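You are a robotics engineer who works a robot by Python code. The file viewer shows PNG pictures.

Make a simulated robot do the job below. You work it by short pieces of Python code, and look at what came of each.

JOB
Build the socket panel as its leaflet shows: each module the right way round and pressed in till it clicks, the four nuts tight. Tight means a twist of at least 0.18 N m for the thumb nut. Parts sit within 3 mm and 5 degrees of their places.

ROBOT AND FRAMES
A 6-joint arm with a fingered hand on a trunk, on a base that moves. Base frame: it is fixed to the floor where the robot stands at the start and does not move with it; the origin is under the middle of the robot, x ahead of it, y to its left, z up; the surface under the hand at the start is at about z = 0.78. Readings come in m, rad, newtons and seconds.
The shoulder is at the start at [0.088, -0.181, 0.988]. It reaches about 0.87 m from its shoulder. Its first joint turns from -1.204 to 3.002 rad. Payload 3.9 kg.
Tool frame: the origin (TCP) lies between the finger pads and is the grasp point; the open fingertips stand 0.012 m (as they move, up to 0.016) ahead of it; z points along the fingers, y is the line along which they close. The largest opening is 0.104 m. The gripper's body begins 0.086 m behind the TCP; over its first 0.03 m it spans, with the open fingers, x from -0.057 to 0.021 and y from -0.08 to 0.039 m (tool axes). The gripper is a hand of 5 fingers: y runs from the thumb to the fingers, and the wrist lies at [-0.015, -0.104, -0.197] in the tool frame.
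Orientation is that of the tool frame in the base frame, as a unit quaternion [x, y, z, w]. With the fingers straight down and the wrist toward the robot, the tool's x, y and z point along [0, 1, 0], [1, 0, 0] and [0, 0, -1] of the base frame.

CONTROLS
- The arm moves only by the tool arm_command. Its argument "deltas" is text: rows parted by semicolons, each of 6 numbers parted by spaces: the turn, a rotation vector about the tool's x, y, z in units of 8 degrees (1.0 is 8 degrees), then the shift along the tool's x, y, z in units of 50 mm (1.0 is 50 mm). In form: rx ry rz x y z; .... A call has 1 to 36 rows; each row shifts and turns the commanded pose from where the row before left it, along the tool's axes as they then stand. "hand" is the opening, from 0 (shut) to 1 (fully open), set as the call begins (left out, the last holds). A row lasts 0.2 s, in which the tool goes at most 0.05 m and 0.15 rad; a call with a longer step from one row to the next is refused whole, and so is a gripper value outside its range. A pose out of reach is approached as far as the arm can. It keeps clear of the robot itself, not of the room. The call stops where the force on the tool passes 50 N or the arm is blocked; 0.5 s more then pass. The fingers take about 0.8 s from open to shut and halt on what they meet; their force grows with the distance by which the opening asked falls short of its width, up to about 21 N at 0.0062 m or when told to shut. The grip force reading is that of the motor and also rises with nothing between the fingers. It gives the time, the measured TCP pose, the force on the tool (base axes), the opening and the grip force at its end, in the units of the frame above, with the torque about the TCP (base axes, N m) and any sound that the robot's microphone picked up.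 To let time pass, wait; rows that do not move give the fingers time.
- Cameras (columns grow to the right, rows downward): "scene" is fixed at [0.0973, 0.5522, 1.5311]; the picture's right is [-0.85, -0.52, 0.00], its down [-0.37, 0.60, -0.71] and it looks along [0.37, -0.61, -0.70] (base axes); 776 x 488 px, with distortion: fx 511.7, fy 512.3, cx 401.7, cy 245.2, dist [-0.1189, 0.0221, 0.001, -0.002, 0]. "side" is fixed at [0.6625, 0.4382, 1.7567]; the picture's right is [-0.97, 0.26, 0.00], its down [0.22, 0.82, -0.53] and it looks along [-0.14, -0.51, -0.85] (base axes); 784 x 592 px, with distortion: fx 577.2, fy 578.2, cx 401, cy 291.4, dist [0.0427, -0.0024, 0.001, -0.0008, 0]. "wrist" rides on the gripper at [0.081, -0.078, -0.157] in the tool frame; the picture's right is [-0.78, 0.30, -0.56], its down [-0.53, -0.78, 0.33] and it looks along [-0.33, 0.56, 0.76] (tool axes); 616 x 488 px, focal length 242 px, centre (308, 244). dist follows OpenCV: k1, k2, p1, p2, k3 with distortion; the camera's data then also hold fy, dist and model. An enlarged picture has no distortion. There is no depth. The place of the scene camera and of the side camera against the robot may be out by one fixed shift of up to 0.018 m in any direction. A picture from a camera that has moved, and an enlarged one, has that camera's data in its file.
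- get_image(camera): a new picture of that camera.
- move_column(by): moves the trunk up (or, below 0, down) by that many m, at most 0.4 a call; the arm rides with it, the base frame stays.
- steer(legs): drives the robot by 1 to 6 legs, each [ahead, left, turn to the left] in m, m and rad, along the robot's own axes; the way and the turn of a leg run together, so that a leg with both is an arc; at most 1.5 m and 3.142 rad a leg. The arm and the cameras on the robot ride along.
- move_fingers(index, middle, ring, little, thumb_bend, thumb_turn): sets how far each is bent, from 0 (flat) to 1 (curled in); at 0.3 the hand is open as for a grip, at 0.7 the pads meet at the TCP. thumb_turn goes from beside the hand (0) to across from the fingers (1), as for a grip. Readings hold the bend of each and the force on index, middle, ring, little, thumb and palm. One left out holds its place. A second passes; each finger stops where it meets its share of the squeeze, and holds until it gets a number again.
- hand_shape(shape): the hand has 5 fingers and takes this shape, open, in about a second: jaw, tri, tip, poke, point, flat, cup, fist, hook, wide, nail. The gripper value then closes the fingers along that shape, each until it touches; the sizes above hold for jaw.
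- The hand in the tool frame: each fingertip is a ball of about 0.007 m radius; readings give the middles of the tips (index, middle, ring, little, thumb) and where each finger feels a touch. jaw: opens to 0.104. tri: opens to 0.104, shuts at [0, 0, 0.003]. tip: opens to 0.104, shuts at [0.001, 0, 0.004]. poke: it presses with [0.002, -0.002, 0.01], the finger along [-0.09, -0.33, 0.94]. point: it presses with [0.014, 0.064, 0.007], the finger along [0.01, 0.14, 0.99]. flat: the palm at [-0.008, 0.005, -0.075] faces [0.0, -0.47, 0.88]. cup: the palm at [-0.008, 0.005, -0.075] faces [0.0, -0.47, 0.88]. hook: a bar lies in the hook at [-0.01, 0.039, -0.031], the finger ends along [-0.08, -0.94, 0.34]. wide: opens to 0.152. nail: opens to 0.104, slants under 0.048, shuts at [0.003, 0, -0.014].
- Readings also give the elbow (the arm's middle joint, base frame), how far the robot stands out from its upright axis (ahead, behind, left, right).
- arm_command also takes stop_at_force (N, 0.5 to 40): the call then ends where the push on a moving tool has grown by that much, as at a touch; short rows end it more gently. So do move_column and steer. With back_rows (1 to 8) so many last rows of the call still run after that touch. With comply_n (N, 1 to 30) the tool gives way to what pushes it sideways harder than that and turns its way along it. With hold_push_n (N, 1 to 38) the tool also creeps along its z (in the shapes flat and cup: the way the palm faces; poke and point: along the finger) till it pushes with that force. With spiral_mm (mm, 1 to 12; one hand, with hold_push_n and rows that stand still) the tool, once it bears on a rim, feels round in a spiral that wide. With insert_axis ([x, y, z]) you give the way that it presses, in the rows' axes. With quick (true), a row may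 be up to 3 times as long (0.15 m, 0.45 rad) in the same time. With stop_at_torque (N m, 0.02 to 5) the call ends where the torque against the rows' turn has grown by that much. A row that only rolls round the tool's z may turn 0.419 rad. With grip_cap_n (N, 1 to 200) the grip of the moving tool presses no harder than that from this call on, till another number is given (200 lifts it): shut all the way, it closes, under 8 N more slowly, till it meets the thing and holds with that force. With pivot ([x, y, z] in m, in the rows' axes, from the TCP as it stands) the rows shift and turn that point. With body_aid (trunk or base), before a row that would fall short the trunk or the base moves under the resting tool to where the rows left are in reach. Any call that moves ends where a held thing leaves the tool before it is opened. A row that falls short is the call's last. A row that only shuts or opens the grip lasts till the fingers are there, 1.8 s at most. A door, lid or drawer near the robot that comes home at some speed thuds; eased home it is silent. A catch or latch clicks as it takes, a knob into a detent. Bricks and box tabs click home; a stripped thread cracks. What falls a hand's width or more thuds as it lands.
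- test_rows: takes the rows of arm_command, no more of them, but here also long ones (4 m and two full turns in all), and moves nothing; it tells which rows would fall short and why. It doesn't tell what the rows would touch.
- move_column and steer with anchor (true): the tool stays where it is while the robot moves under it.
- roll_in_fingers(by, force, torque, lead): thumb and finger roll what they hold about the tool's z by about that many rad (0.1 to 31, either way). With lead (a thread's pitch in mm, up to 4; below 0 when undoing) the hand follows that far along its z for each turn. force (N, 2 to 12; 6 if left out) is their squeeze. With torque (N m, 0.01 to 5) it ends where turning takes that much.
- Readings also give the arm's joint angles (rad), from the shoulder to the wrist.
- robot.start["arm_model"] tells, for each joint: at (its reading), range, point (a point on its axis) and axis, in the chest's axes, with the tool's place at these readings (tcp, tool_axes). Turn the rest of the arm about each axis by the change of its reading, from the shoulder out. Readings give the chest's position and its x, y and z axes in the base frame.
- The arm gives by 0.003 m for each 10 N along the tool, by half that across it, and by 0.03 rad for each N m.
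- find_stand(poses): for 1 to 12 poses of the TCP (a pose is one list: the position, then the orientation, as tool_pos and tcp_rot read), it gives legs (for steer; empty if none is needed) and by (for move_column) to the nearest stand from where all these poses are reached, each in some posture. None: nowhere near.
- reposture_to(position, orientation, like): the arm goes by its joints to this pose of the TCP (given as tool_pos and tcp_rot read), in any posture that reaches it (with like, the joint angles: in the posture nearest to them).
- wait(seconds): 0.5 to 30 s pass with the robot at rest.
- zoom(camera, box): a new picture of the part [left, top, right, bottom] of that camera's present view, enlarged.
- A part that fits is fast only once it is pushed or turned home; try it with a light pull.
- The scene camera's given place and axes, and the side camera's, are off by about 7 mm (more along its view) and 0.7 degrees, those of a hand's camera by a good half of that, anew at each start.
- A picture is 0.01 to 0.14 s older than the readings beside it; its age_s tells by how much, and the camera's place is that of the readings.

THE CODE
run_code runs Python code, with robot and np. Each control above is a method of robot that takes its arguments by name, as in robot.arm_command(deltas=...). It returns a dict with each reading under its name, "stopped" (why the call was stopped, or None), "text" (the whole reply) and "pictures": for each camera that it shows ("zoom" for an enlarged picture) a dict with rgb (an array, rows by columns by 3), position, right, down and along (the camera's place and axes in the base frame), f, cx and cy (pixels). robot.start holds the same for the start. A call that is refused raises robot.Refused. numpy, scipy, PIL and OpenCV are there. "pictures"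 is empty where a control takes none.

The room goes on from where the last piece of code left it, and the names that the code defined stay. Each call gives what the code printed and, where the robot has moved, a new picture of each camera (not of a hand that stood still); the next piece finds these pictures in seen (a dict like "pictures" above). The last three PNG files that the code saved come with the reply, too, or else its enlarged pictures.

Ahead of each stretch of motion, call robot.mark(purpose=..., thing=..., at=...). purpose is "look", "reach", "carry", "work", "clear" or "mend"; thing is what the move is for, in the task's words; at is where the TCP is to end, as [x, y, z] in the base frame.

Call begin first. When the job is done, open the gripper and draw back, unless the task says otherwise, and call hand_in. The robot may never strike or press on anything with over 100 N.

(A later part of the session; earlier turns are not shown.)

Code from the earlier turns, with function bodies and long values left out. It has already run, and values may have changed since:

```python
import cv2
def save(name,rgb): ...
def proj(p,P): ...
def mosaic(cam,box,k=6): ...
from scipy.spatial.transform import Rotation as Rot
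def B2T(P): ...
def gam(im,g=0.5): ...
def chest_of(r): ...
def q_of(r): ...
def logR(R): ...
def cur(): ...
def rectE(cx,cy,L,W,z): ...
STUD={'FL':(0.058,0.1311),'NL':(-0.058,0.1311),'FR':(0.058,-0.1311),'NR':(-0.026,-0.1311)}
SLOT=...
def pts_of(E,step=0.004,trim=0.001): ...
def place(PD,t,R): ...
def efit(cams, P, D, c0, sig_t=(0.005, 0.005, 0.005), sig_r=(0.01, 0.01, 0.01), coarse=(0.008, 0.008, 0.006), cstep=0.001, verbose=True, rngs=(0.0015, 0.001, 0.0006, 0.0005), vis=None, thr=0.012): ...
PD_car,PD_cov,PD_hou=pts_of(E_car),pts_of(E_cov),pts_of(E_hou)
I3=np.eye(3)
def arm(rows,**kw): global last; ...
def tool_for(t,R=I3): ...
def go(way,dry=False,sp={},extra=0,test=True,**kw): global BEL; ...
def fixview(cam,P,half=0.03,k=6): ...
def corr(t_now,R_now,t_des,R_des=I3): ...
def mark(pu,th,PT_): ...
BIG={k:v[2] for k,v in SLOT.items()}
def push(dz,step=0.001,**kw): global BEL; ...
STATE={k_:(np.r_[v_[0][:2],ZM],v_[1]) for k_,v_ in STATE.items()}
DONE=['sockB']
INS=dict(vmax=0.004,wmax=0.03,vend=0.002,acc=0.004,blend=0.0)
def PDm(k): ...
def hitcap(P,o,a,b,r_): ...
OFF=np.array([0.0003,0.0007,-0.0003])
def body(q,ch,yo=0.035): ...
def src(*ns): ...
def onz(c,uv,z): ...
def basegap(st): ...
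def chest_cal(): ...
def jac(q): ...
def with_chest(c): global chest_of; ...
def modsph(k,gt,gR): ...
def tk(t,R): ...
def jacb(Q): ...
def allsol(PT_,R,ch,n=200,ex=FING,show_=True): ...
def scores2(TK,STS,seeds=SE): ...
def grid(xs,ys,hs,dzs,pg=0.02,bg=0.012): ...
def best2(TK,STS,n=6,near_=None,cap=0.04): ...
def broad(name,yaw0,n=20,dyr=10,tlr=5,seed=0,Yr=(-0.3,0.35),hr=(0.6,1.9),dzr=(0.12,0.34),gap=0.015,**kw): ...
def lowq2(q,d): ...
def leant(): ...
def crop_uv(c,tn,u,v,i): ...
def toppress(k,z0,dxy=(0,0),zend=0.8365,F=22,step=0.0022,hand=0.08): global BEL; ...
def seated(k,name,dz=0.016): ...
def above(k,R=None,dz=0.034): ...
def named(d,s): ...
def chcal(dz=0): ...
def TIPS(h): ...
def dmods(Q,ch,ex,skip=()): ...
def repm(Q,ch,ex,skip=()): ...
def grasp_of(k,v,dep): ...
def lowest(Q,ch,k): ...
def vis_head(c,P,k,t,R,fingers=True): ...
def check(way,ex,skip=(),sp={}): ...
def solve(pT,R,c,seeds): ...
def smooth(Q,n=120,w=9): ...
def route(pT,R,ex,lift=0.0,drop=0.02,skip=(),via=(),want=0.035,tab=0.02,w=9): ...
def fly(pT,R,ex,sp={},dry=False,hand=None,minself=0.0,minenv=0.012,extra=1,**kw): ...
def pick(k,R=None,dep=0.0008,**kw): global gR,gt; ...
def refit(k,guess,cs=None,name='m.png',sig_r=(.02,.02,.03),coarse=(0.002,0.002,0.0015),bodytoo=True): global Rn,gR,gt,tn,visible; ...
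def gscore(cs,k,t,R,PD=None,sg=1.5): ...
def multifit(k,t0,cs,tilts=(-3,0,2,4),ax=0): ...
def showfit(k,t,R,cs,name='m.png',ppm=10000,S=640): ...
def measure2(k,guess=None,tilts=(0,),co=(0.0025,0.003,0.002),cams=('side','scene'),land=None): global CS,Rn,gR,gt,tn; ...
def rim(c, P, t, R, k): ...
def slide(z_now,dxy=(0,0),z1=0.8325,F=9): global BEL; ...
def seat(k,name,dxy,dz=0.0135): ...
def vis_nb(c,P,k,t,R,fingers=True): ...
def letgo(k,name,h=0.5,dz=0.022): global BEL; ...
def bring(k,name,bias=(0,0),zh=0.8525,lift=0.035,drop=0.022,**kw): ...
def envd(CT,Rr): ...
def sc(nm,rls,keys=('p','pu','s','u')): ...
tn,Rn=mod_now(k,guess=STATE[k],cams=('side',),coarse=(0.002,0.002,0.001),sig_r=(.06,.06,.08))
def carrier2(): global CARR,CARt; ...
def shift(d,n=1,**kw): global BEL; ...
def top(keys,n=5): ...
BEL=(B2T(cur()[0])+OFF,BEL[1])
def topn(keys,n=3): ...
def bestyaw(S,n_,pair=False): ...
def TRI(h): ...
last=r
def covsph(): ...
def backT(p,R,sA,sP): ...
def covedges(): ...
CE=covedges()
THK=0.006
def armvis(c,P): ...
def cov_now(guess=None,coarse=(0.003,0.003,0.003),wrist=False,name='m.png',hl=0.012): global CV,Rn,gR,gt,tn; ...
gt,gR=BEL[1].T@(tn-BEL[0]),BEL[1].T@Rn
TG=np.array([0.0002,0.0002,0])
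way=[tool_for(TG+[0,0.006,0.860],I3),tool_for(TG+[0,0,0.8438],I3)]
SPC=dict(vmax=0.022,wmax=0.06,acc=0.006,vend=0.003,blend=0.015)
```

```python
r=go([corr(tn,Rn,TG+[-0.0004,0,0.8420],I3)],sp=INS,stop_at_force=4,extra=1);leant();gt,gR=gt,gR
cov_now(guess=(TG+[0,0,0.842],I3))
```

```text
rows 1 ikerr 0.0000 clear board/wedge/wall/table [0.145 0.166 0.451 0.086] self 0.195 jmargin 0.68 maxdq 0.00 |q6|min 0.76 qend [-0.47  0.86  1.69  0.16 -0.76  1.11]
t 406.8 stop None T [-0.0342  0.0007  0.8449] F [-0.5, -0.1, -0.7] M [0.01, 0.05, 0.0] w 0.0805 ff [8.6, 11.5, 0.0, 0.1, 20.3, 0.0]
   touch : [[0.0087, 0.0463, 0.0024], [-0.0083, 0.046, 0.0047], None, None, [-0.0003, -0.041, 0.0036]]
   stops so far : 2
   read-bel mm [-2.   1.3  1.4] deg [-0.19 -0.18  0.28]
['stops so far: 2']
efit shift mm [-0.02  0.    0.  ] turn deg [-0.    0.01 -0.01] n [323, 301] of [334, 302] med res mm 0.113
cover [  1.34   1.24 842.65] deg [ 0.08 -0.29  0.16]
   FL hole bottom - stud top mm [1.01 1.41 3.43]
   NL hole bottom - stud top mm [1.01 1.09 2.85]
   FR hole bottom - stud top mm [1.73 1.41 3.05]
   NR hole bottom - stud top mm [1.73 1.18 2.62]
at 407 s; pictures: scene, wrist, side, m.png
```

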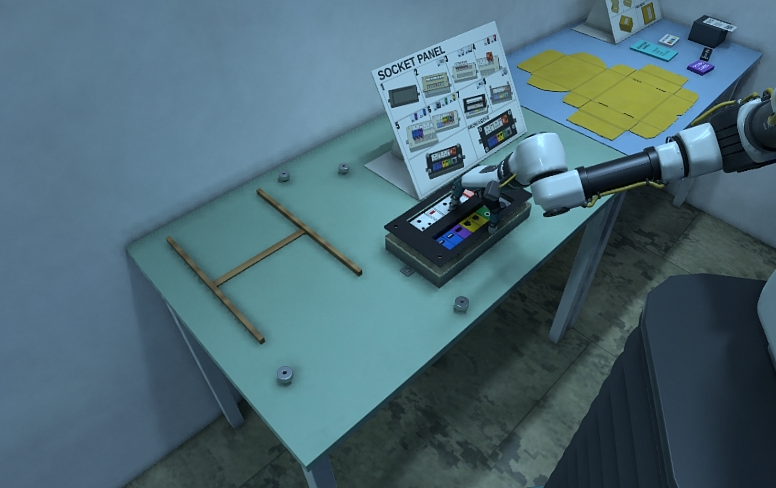

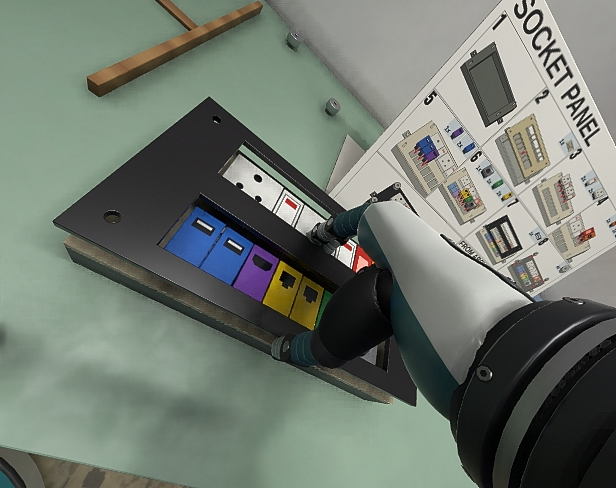

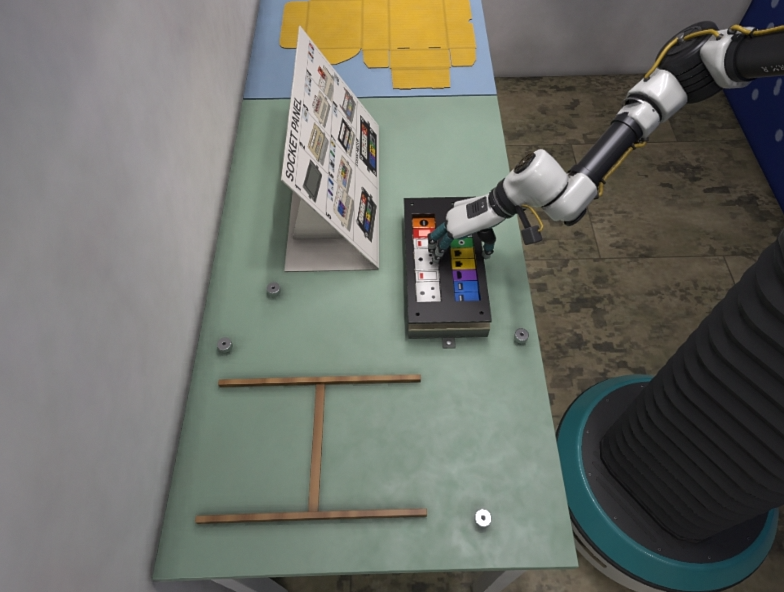

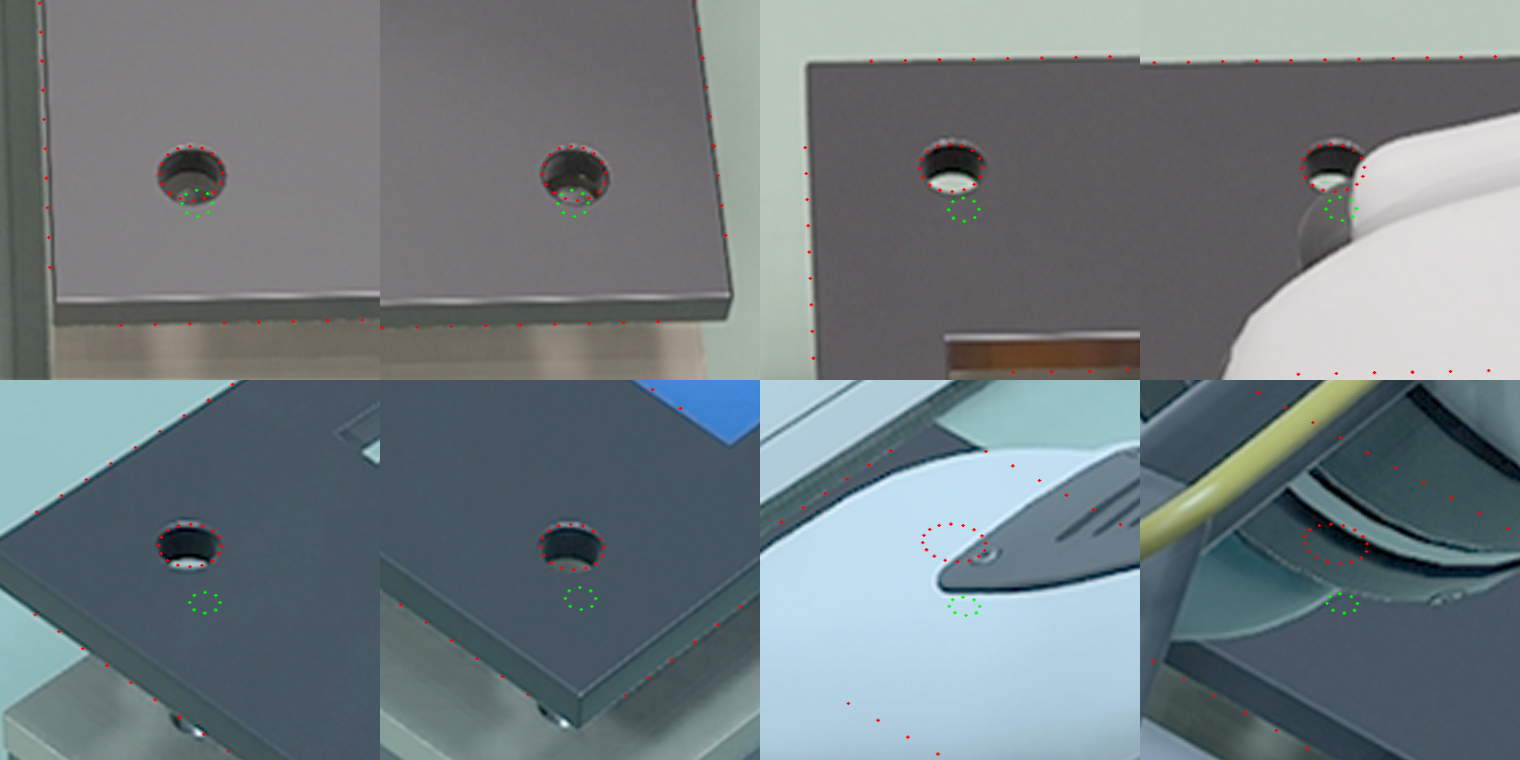

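```python
d=np.array([-0.0009,-0.0008,-0.0022]);rz=BEL[1].T@np.array([0,0,np.radians(-0.1)])/np.radians(8)
r=arm([np.r_[rz/2,BEL[1].T@d/0.05/2]]*2+[np.zeros(6)],stop_at_force=4);BEL=(BEL[0]+d,BEL[1]);leant()
cov_now(guess=(tn+d,Rn))
```

```text
t 407.5 stop None T [-0.0341  0.0008  0.8431] F [1.0, -0.3, -2.0] M [0.0, 0.02, 0.0] w 0.0809 ff [8.0, 11.2, 0.1, 0.0, 19.4, 0.0]
   touch : [[0.0079, 0.0463, 0.0025], [-0.0094, 0.046, 0.0032], None, None, [0.0003, -0.0408, 0.0033]]
   stops so far : 2
['stops so far: 2']
efit shift mm [ 0. -0. -0.] turn deg [-0. -0. -0.] n [335, 302] of [336, 302] med res mm 0.067
cover [  0.14   0.38 840.41] deg [-0.05 -0.22  0.03]
   FL hole bottom - stud top mm [0.09 0.41 0.83]
   NL hole bottom - stud top mm [0.09 0.35 0.38]
   FR hole bottom - stud top mm [0.23 0.41 1.04]
   NR hole bottom - stud top mm [0.23 0.37 0.72]
at 408 s; pictures: scene, wrist, side, m.png
```

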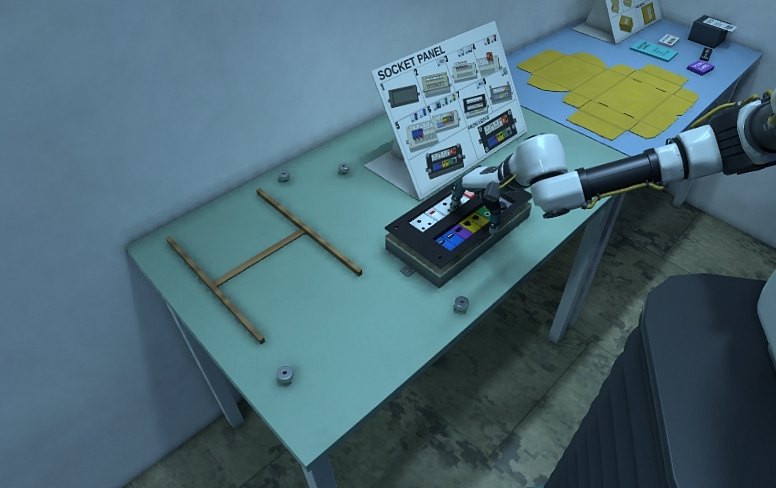

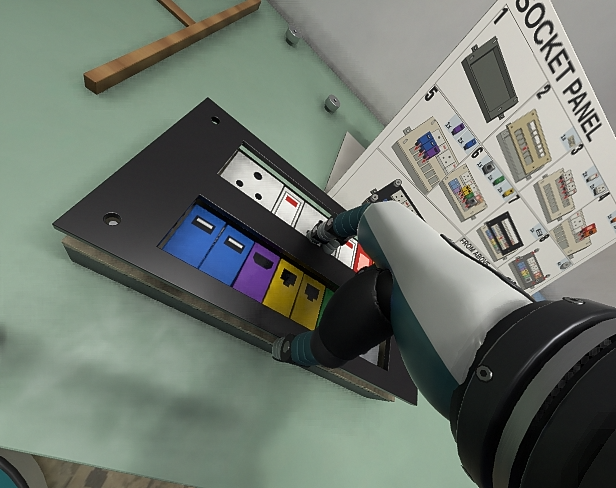

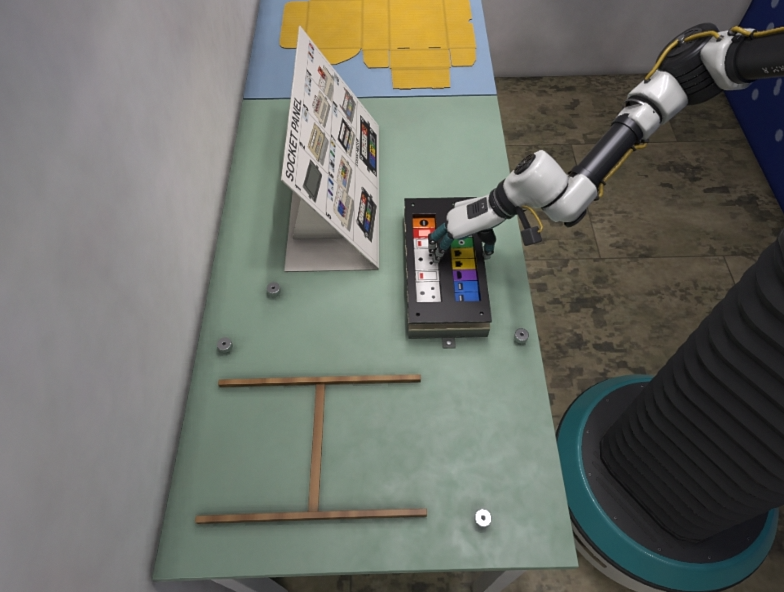

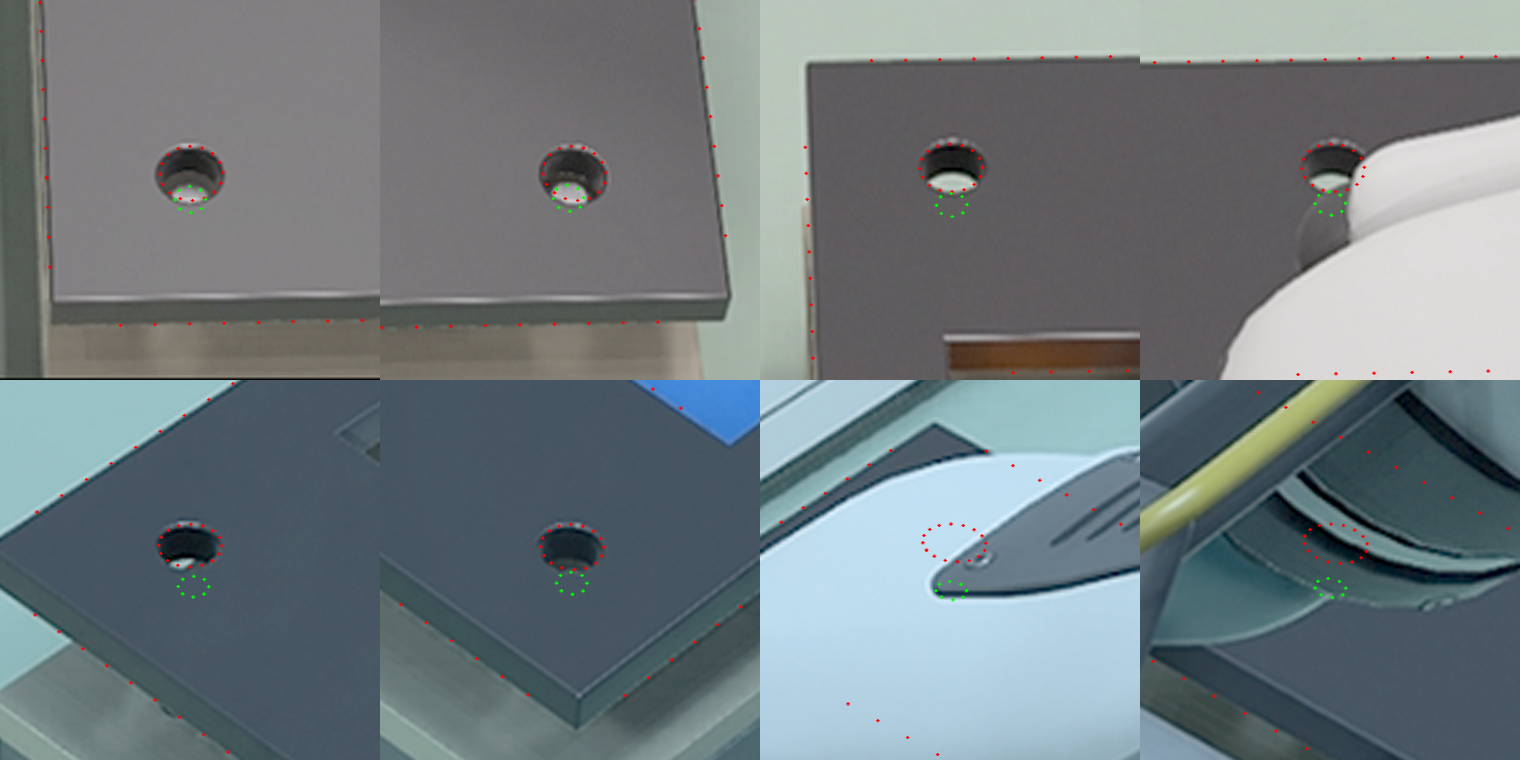

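```python
r=push(0.006,step=0.001,stop_at_force=3);leant()
cov_now(guess=(tn-[0,0,0.004],Rn))
```

```text
t 409.0 stop stopped in row 5: the force on the tool changed by as much as was asked; the commanded pose now lies on the row's line, as far along as the tool got T [-0.0352 -0.0003  0.8411] F [0.8, 0.1, -0.2] M [0.01, -0.02, 0.01] w 0.0815 ff [8.2, 11.6, 0.0, 0.0, 19.1, 0.0]
   touch : [[0.0086, 0.0459, 0.002], [-0.0085, 0.0461, 0.0044], None, None, [0.0002, -0.0423, 0.0033]]
   stops so far : 2
   stopped in row 5 : the force on the tool changed by as much as was asked; the commanded pose now lies on the row's line, as far along as the tool got
['stops so far: 2', "stopped in row 5: the force on the tool changed by as much as was asked; the commanded pose now lies on the row's line, as far along as the tool got"]
efit shift mm [-0.03  0.03  0.04] turn deg [-0.    0.   -0.01] n [329, 299] of [336, 299] med res mm 0.066
cover [ -0.2   -0.06 838.52] deg [-0.76 -0.39 -0.08]
   FL hole bottom - stud top mm [ 0.04 -0.23 -2.51]
   NL hole bottom - stud top mm [ 0.04 -0.07 -3.31]
   FR hole bottom - stud top mm [-0.36 -0.21  0.95]
   NR hole bottom - stud top mm [-0.35 -0.09  0.37]
at 409 s; pictures: scene, wrist, side, m.png
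```

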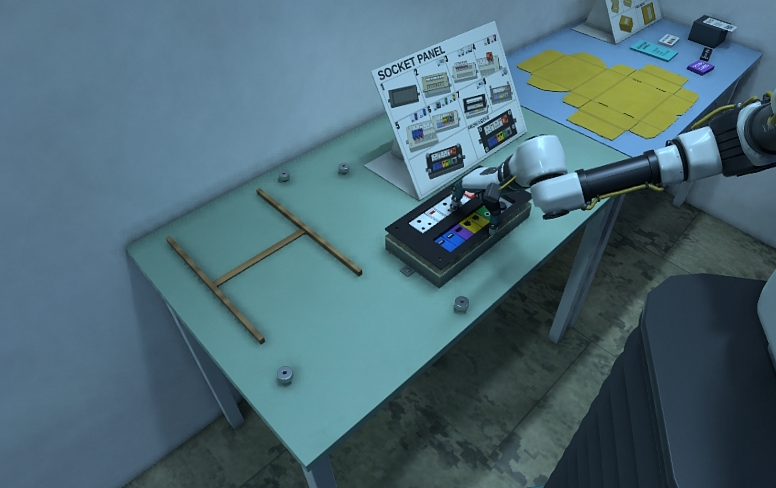

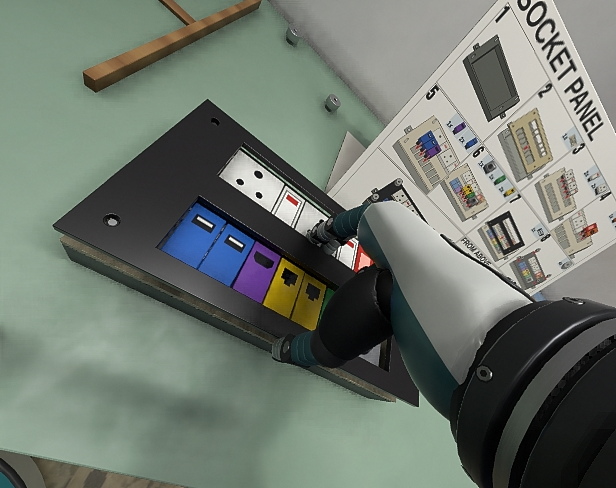

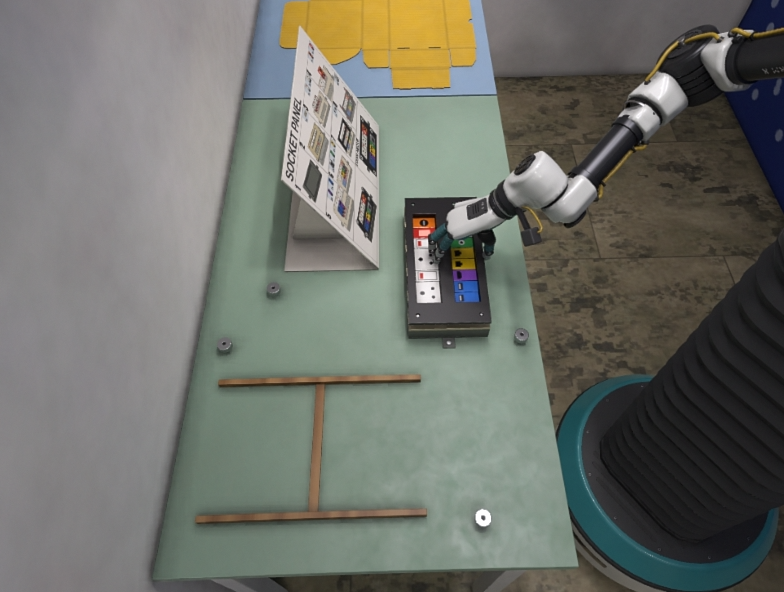

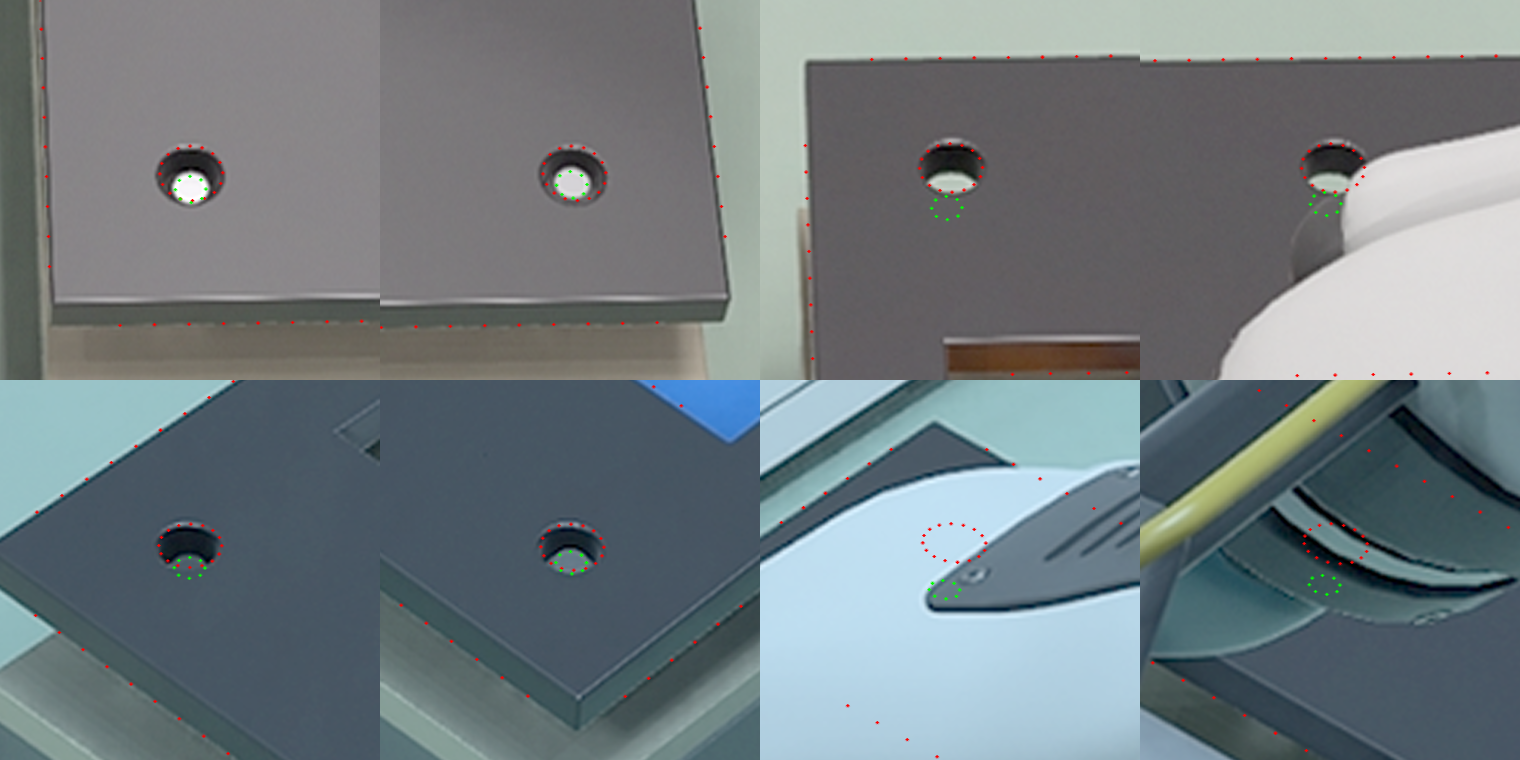

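```python
w=BEL[1].T@np.radians([0.85,0,0.03]);d=np.array([0.0002,0.0001,-0.0005])
r=arm([np.r_[w/np.radians(8)/2,BEL[1].T@d/0.05/2]]*2+[np.zeros(6)]*2,stop_at_force=5);BEL=(BEL[0]+d,BEL[1]@Rot.from_rotvec(w).as_matrix());leant()
cov_now(guess=(tn,Rot.from_rotvec(np.radians([0.7,0,0])).as_matrix()@Rn))
```

```text
t 409.9 stop None T [-0.035  -0.0006  0.8411] F [0.2, 1.0, -0.1] M [-0.05, -0.08, 0.02] w 0.0815 ff [8.0, 13.4, 0.0, 0.0, 19.3, 0.0]
   mean force : [-0.57, 0.54, 0.45]
   touch : [[0.0091, 0.0462, 0.0019], [-0.0089, 0.0473, 0.0049], None, None, [0.0002, -0.0423, 0.0025]]
   stops so far : 2
['stops so far: 2']
efit shift mm [-0.  0.  0.] turn deg [-0. -0. -0.] n [332, 300] of [334, 302] med res mm 0.074
cover [ -0.08  -0.17 838.49] deg [-0.17 -0.51 -0.08]
   FL hole bottom - stud top mm [ 0.16 -0.27 -1.09]
   NL hole bottom - stud top mm [ 0.16 -0.11 -2.11]
   FR hole bottom - stud top mm [-0.21 -0.27 -0.3 ]
   NR hole bottom - stud top mm [-0.21 -0.15 -1.05]
at 410 s; pictures: scene, wrist, side, m.png
```

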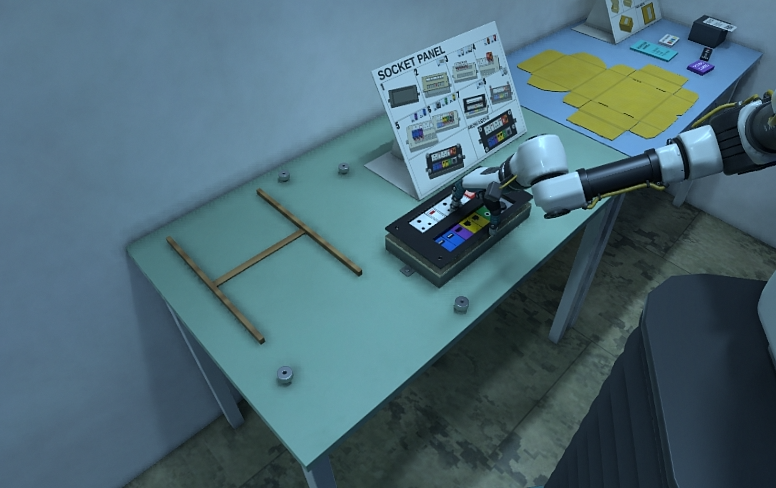

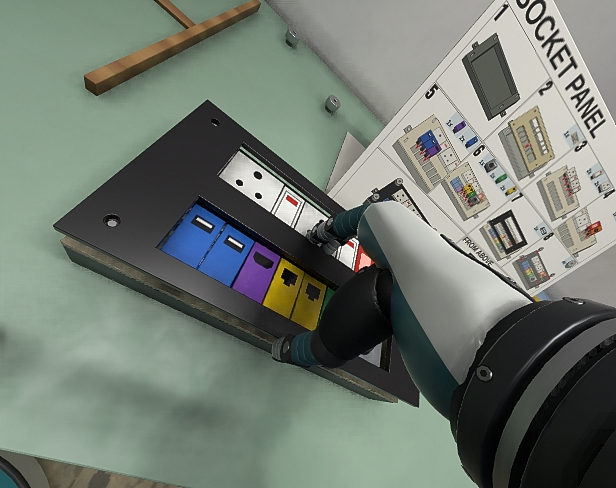

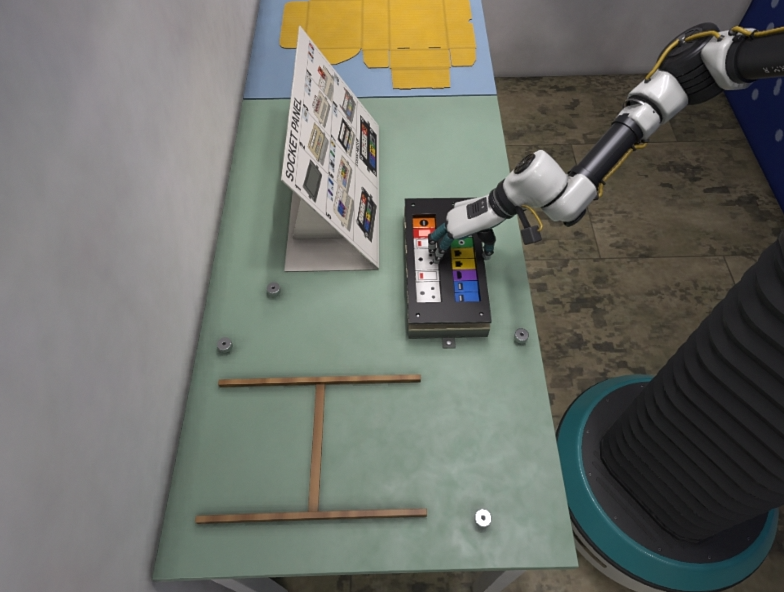

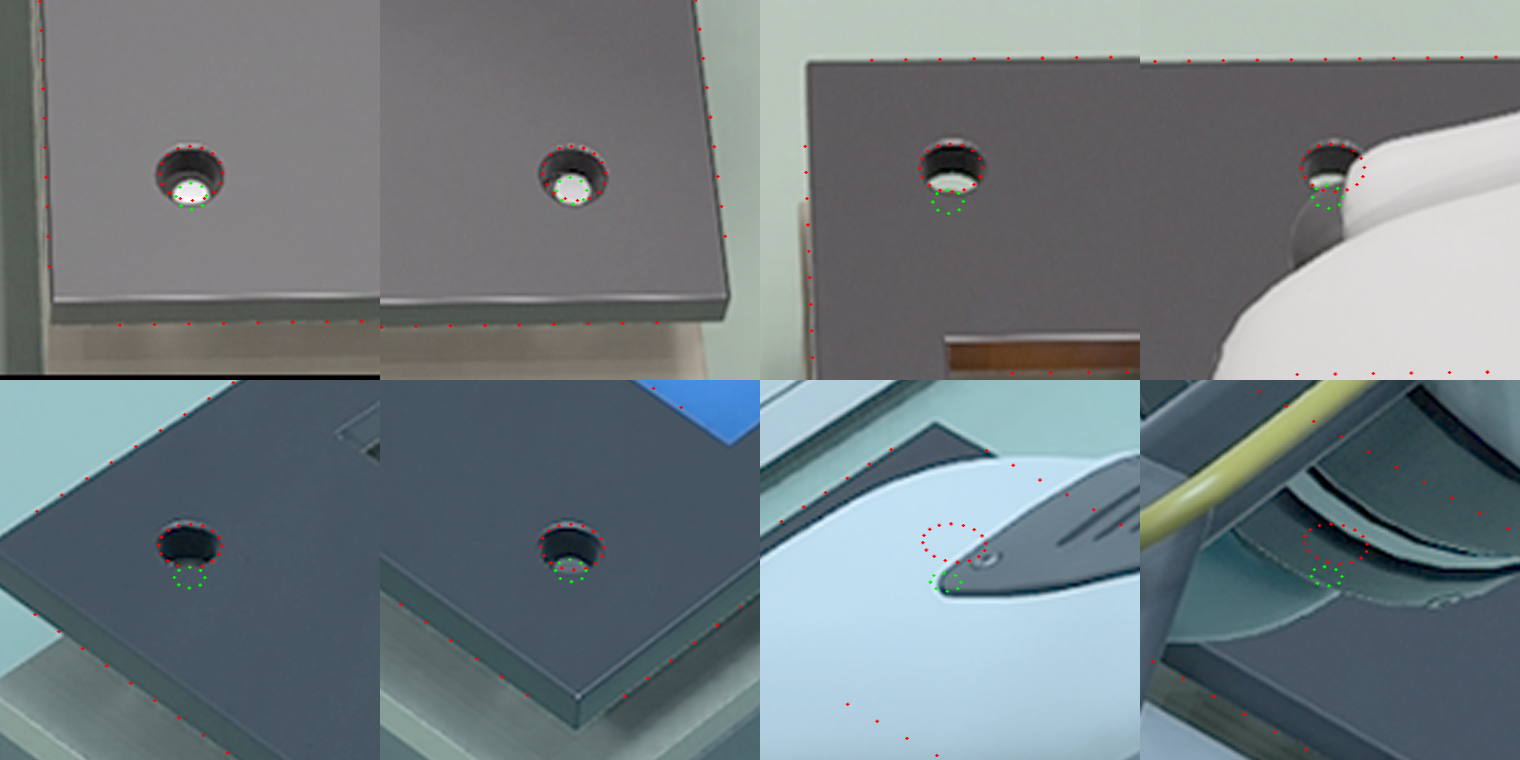

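```python
mark('clear','cover frame',BEL[0]+[0,0,0.03])
d=BEL[1].T@np.array([0,0,1.])/0.05
r=arm([np.zeros(6)]*3+[np.r_[0,0,0,d*x] for x in(0.002,0.006,0.011,0.011)],hand=0.92);BEL=(B2T(cur()[0])+OFF,BEL[1]);leant()
cov_now(guess=(np.array([0,0,0.8216]),I3))
```

```text
t 412.4 stop None T [-0.0346  0.0004  0.8717] F [-0.6, -0.9, -0.5] M [-0.01, -0.01, 0.02] w 0.095 ff [0.0, 0.0, 0.1, 0.1, 0.0, 0.0]
   stops so far : 2
['stops so far: 2']
efit shift mm [ 0.01 -0.04 -0.01] turn deg [-0.02 -0.01 -0.01] n [271, 193] of [361, 358] med res mm 0.164
cover [ -1.74  -2.07 818.72] deg [ 0.01  0.71 -0.01]
   FL hole bottom - stud top mm [ -1.79  -2.08 -21.68]
   NL hole bottom - stud top mm [ -1.78  -2.06 -20.25]
   FR hole bottom - stud top mm [ -1.84  -2.08 -21.71]
   NR hole bottom - stud top mm [ -1.83  -2.06 -20.68]
at 412 s; pictures: scene, wrist, side, m.png
```

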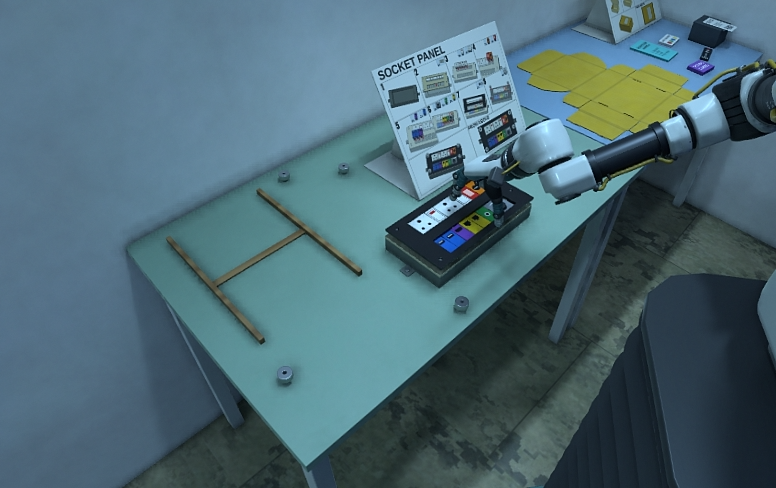

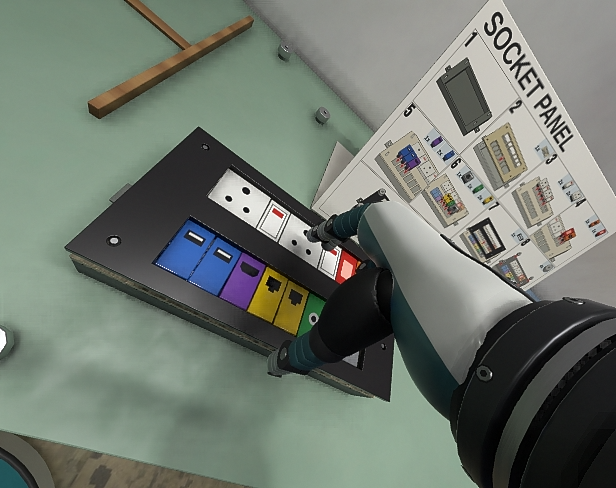

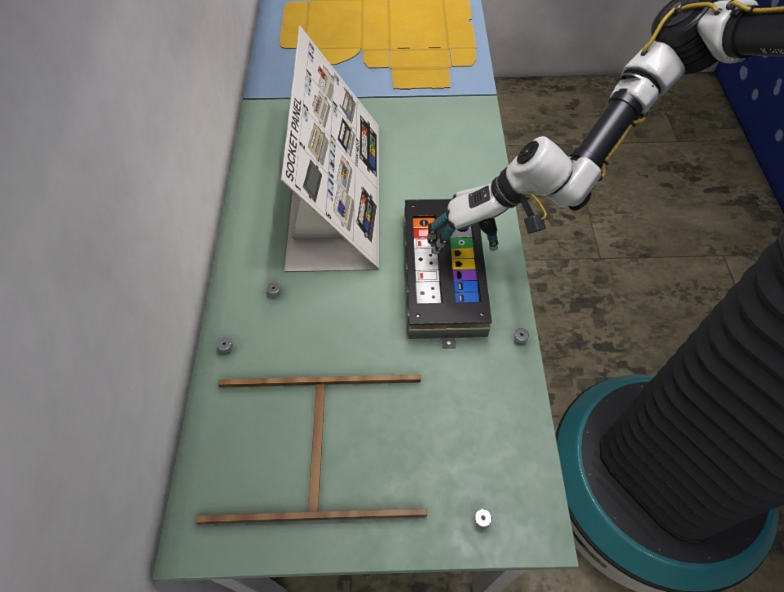

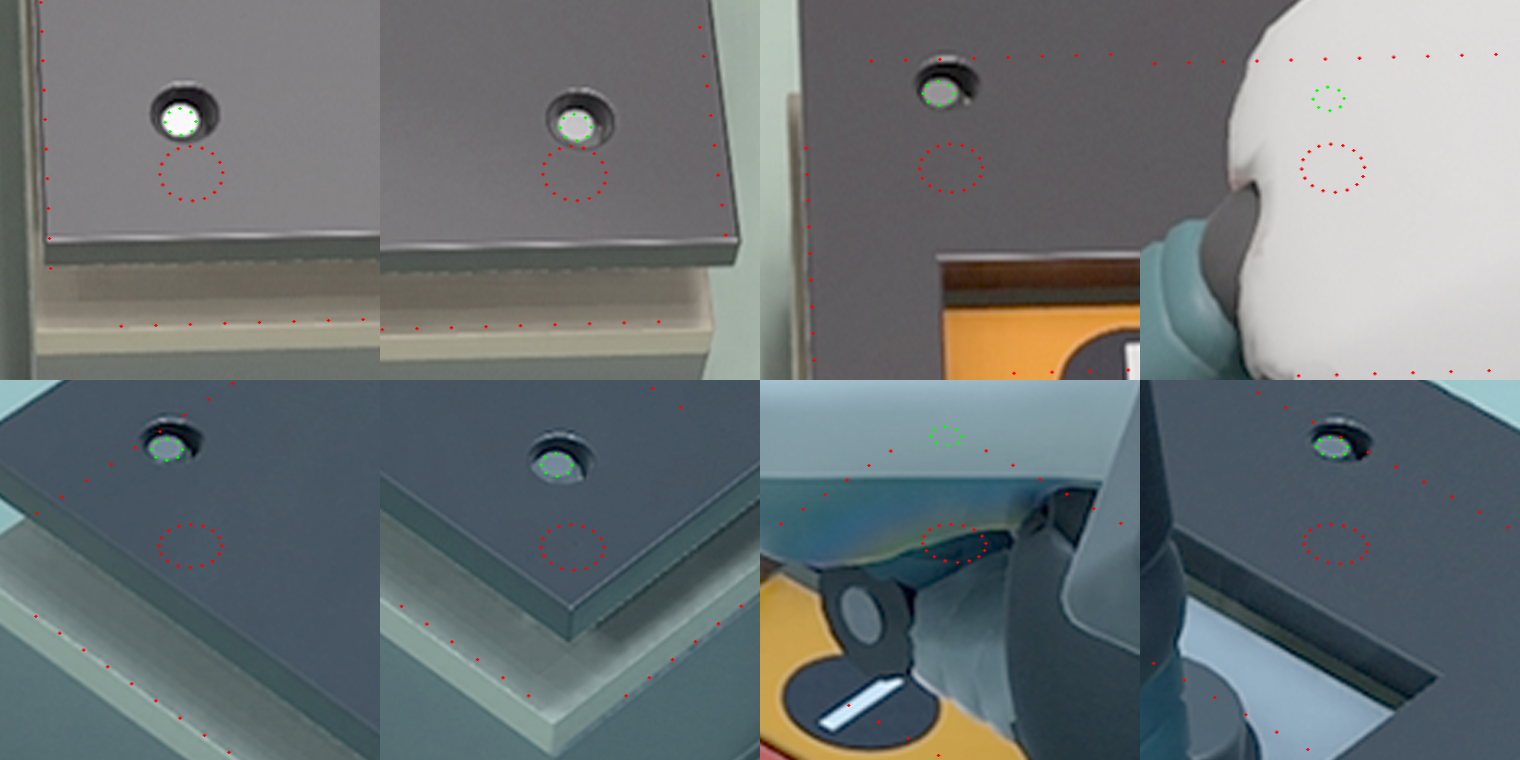

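```python
cov_now(guess=(np.array([-0.0005,0,0.8342]),I3),coarse=(0.001,0.001,0.001))
for q in DONE:
    t,R=STATE[q];P,D=place(PDm(q),t,R);keep=(np.abs(((P-t)@R)[:,0])<0.02)&(np.abs(((P-t)@R)[:,1])<(0.02 if BIG[q] else 0.0105))
    v=efit(CV,P,D,t,coarse=None,sig_t=(.001,.001,.0002),sig_r=(.002,.002,.005),rngs=(0.0008,0.0005,0.0004),verbose=False,vis=[keep&armvis(c,P) for c in CV]);print(q,((t+v[:3]-[*SLOT[q][:2],0.828])*1000).round(2))
im=gam(CV[0]['rgb'],0.7);save('a.png',cv2.resize(im,None,fx=1.6,fy=1.6,interpolation=cv2.INTER_CUBIC))
w_=mosaic('wrist',[140,150,340,345],3);save('b.png',cv2.resize(gam(w_['rgb'],0.6),None,fx=2,fy=2,interpolation=cv2.INTER_CUBIC))
```

```text
efit shift mm [-0.03  0.    0.03] turn deg [-0.01  0.   -0.01] n [355, 331] of [357, 332] med res mm 0.146
cover [ -0.74  -0.52 834.81] deg [ 0.1   0.08 -0.04]
   FL hole bottom - stud top mm [-0.66 -0.55 -4.73]
   NL hole bottom - stud top mm [-0.66 -0.47 -4.58]
   FR hole bottom - stud top mm [-0.85 -0.55 -5.2 ]
   NR hole bottom - stud top mm [-0.85 -0.49 -5.08]
sockB [-0.2   0.44  0.39]
sockA [-0.15  0.4   0.34]
sw1 [-0.01  0.53  0.37]
sw2 [0.51 0.44 0.37]
red [0.67 0.34 0.1 ]
orange [0.64 0.47 0.12]
purple [0.37 0.65 0.24]
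blue2 [-0.16  0.36  0.16]
blue1 [0.33 0.37 0.2 ]
green [0.16 0.52 0.07]
yel2 [0.18 0.63 0.21]
dim [0.26 0.33 0.03]
yel1 [0.35 0.53 0.21]
at 412 s; pictures: m.png, a.png, b.png
```

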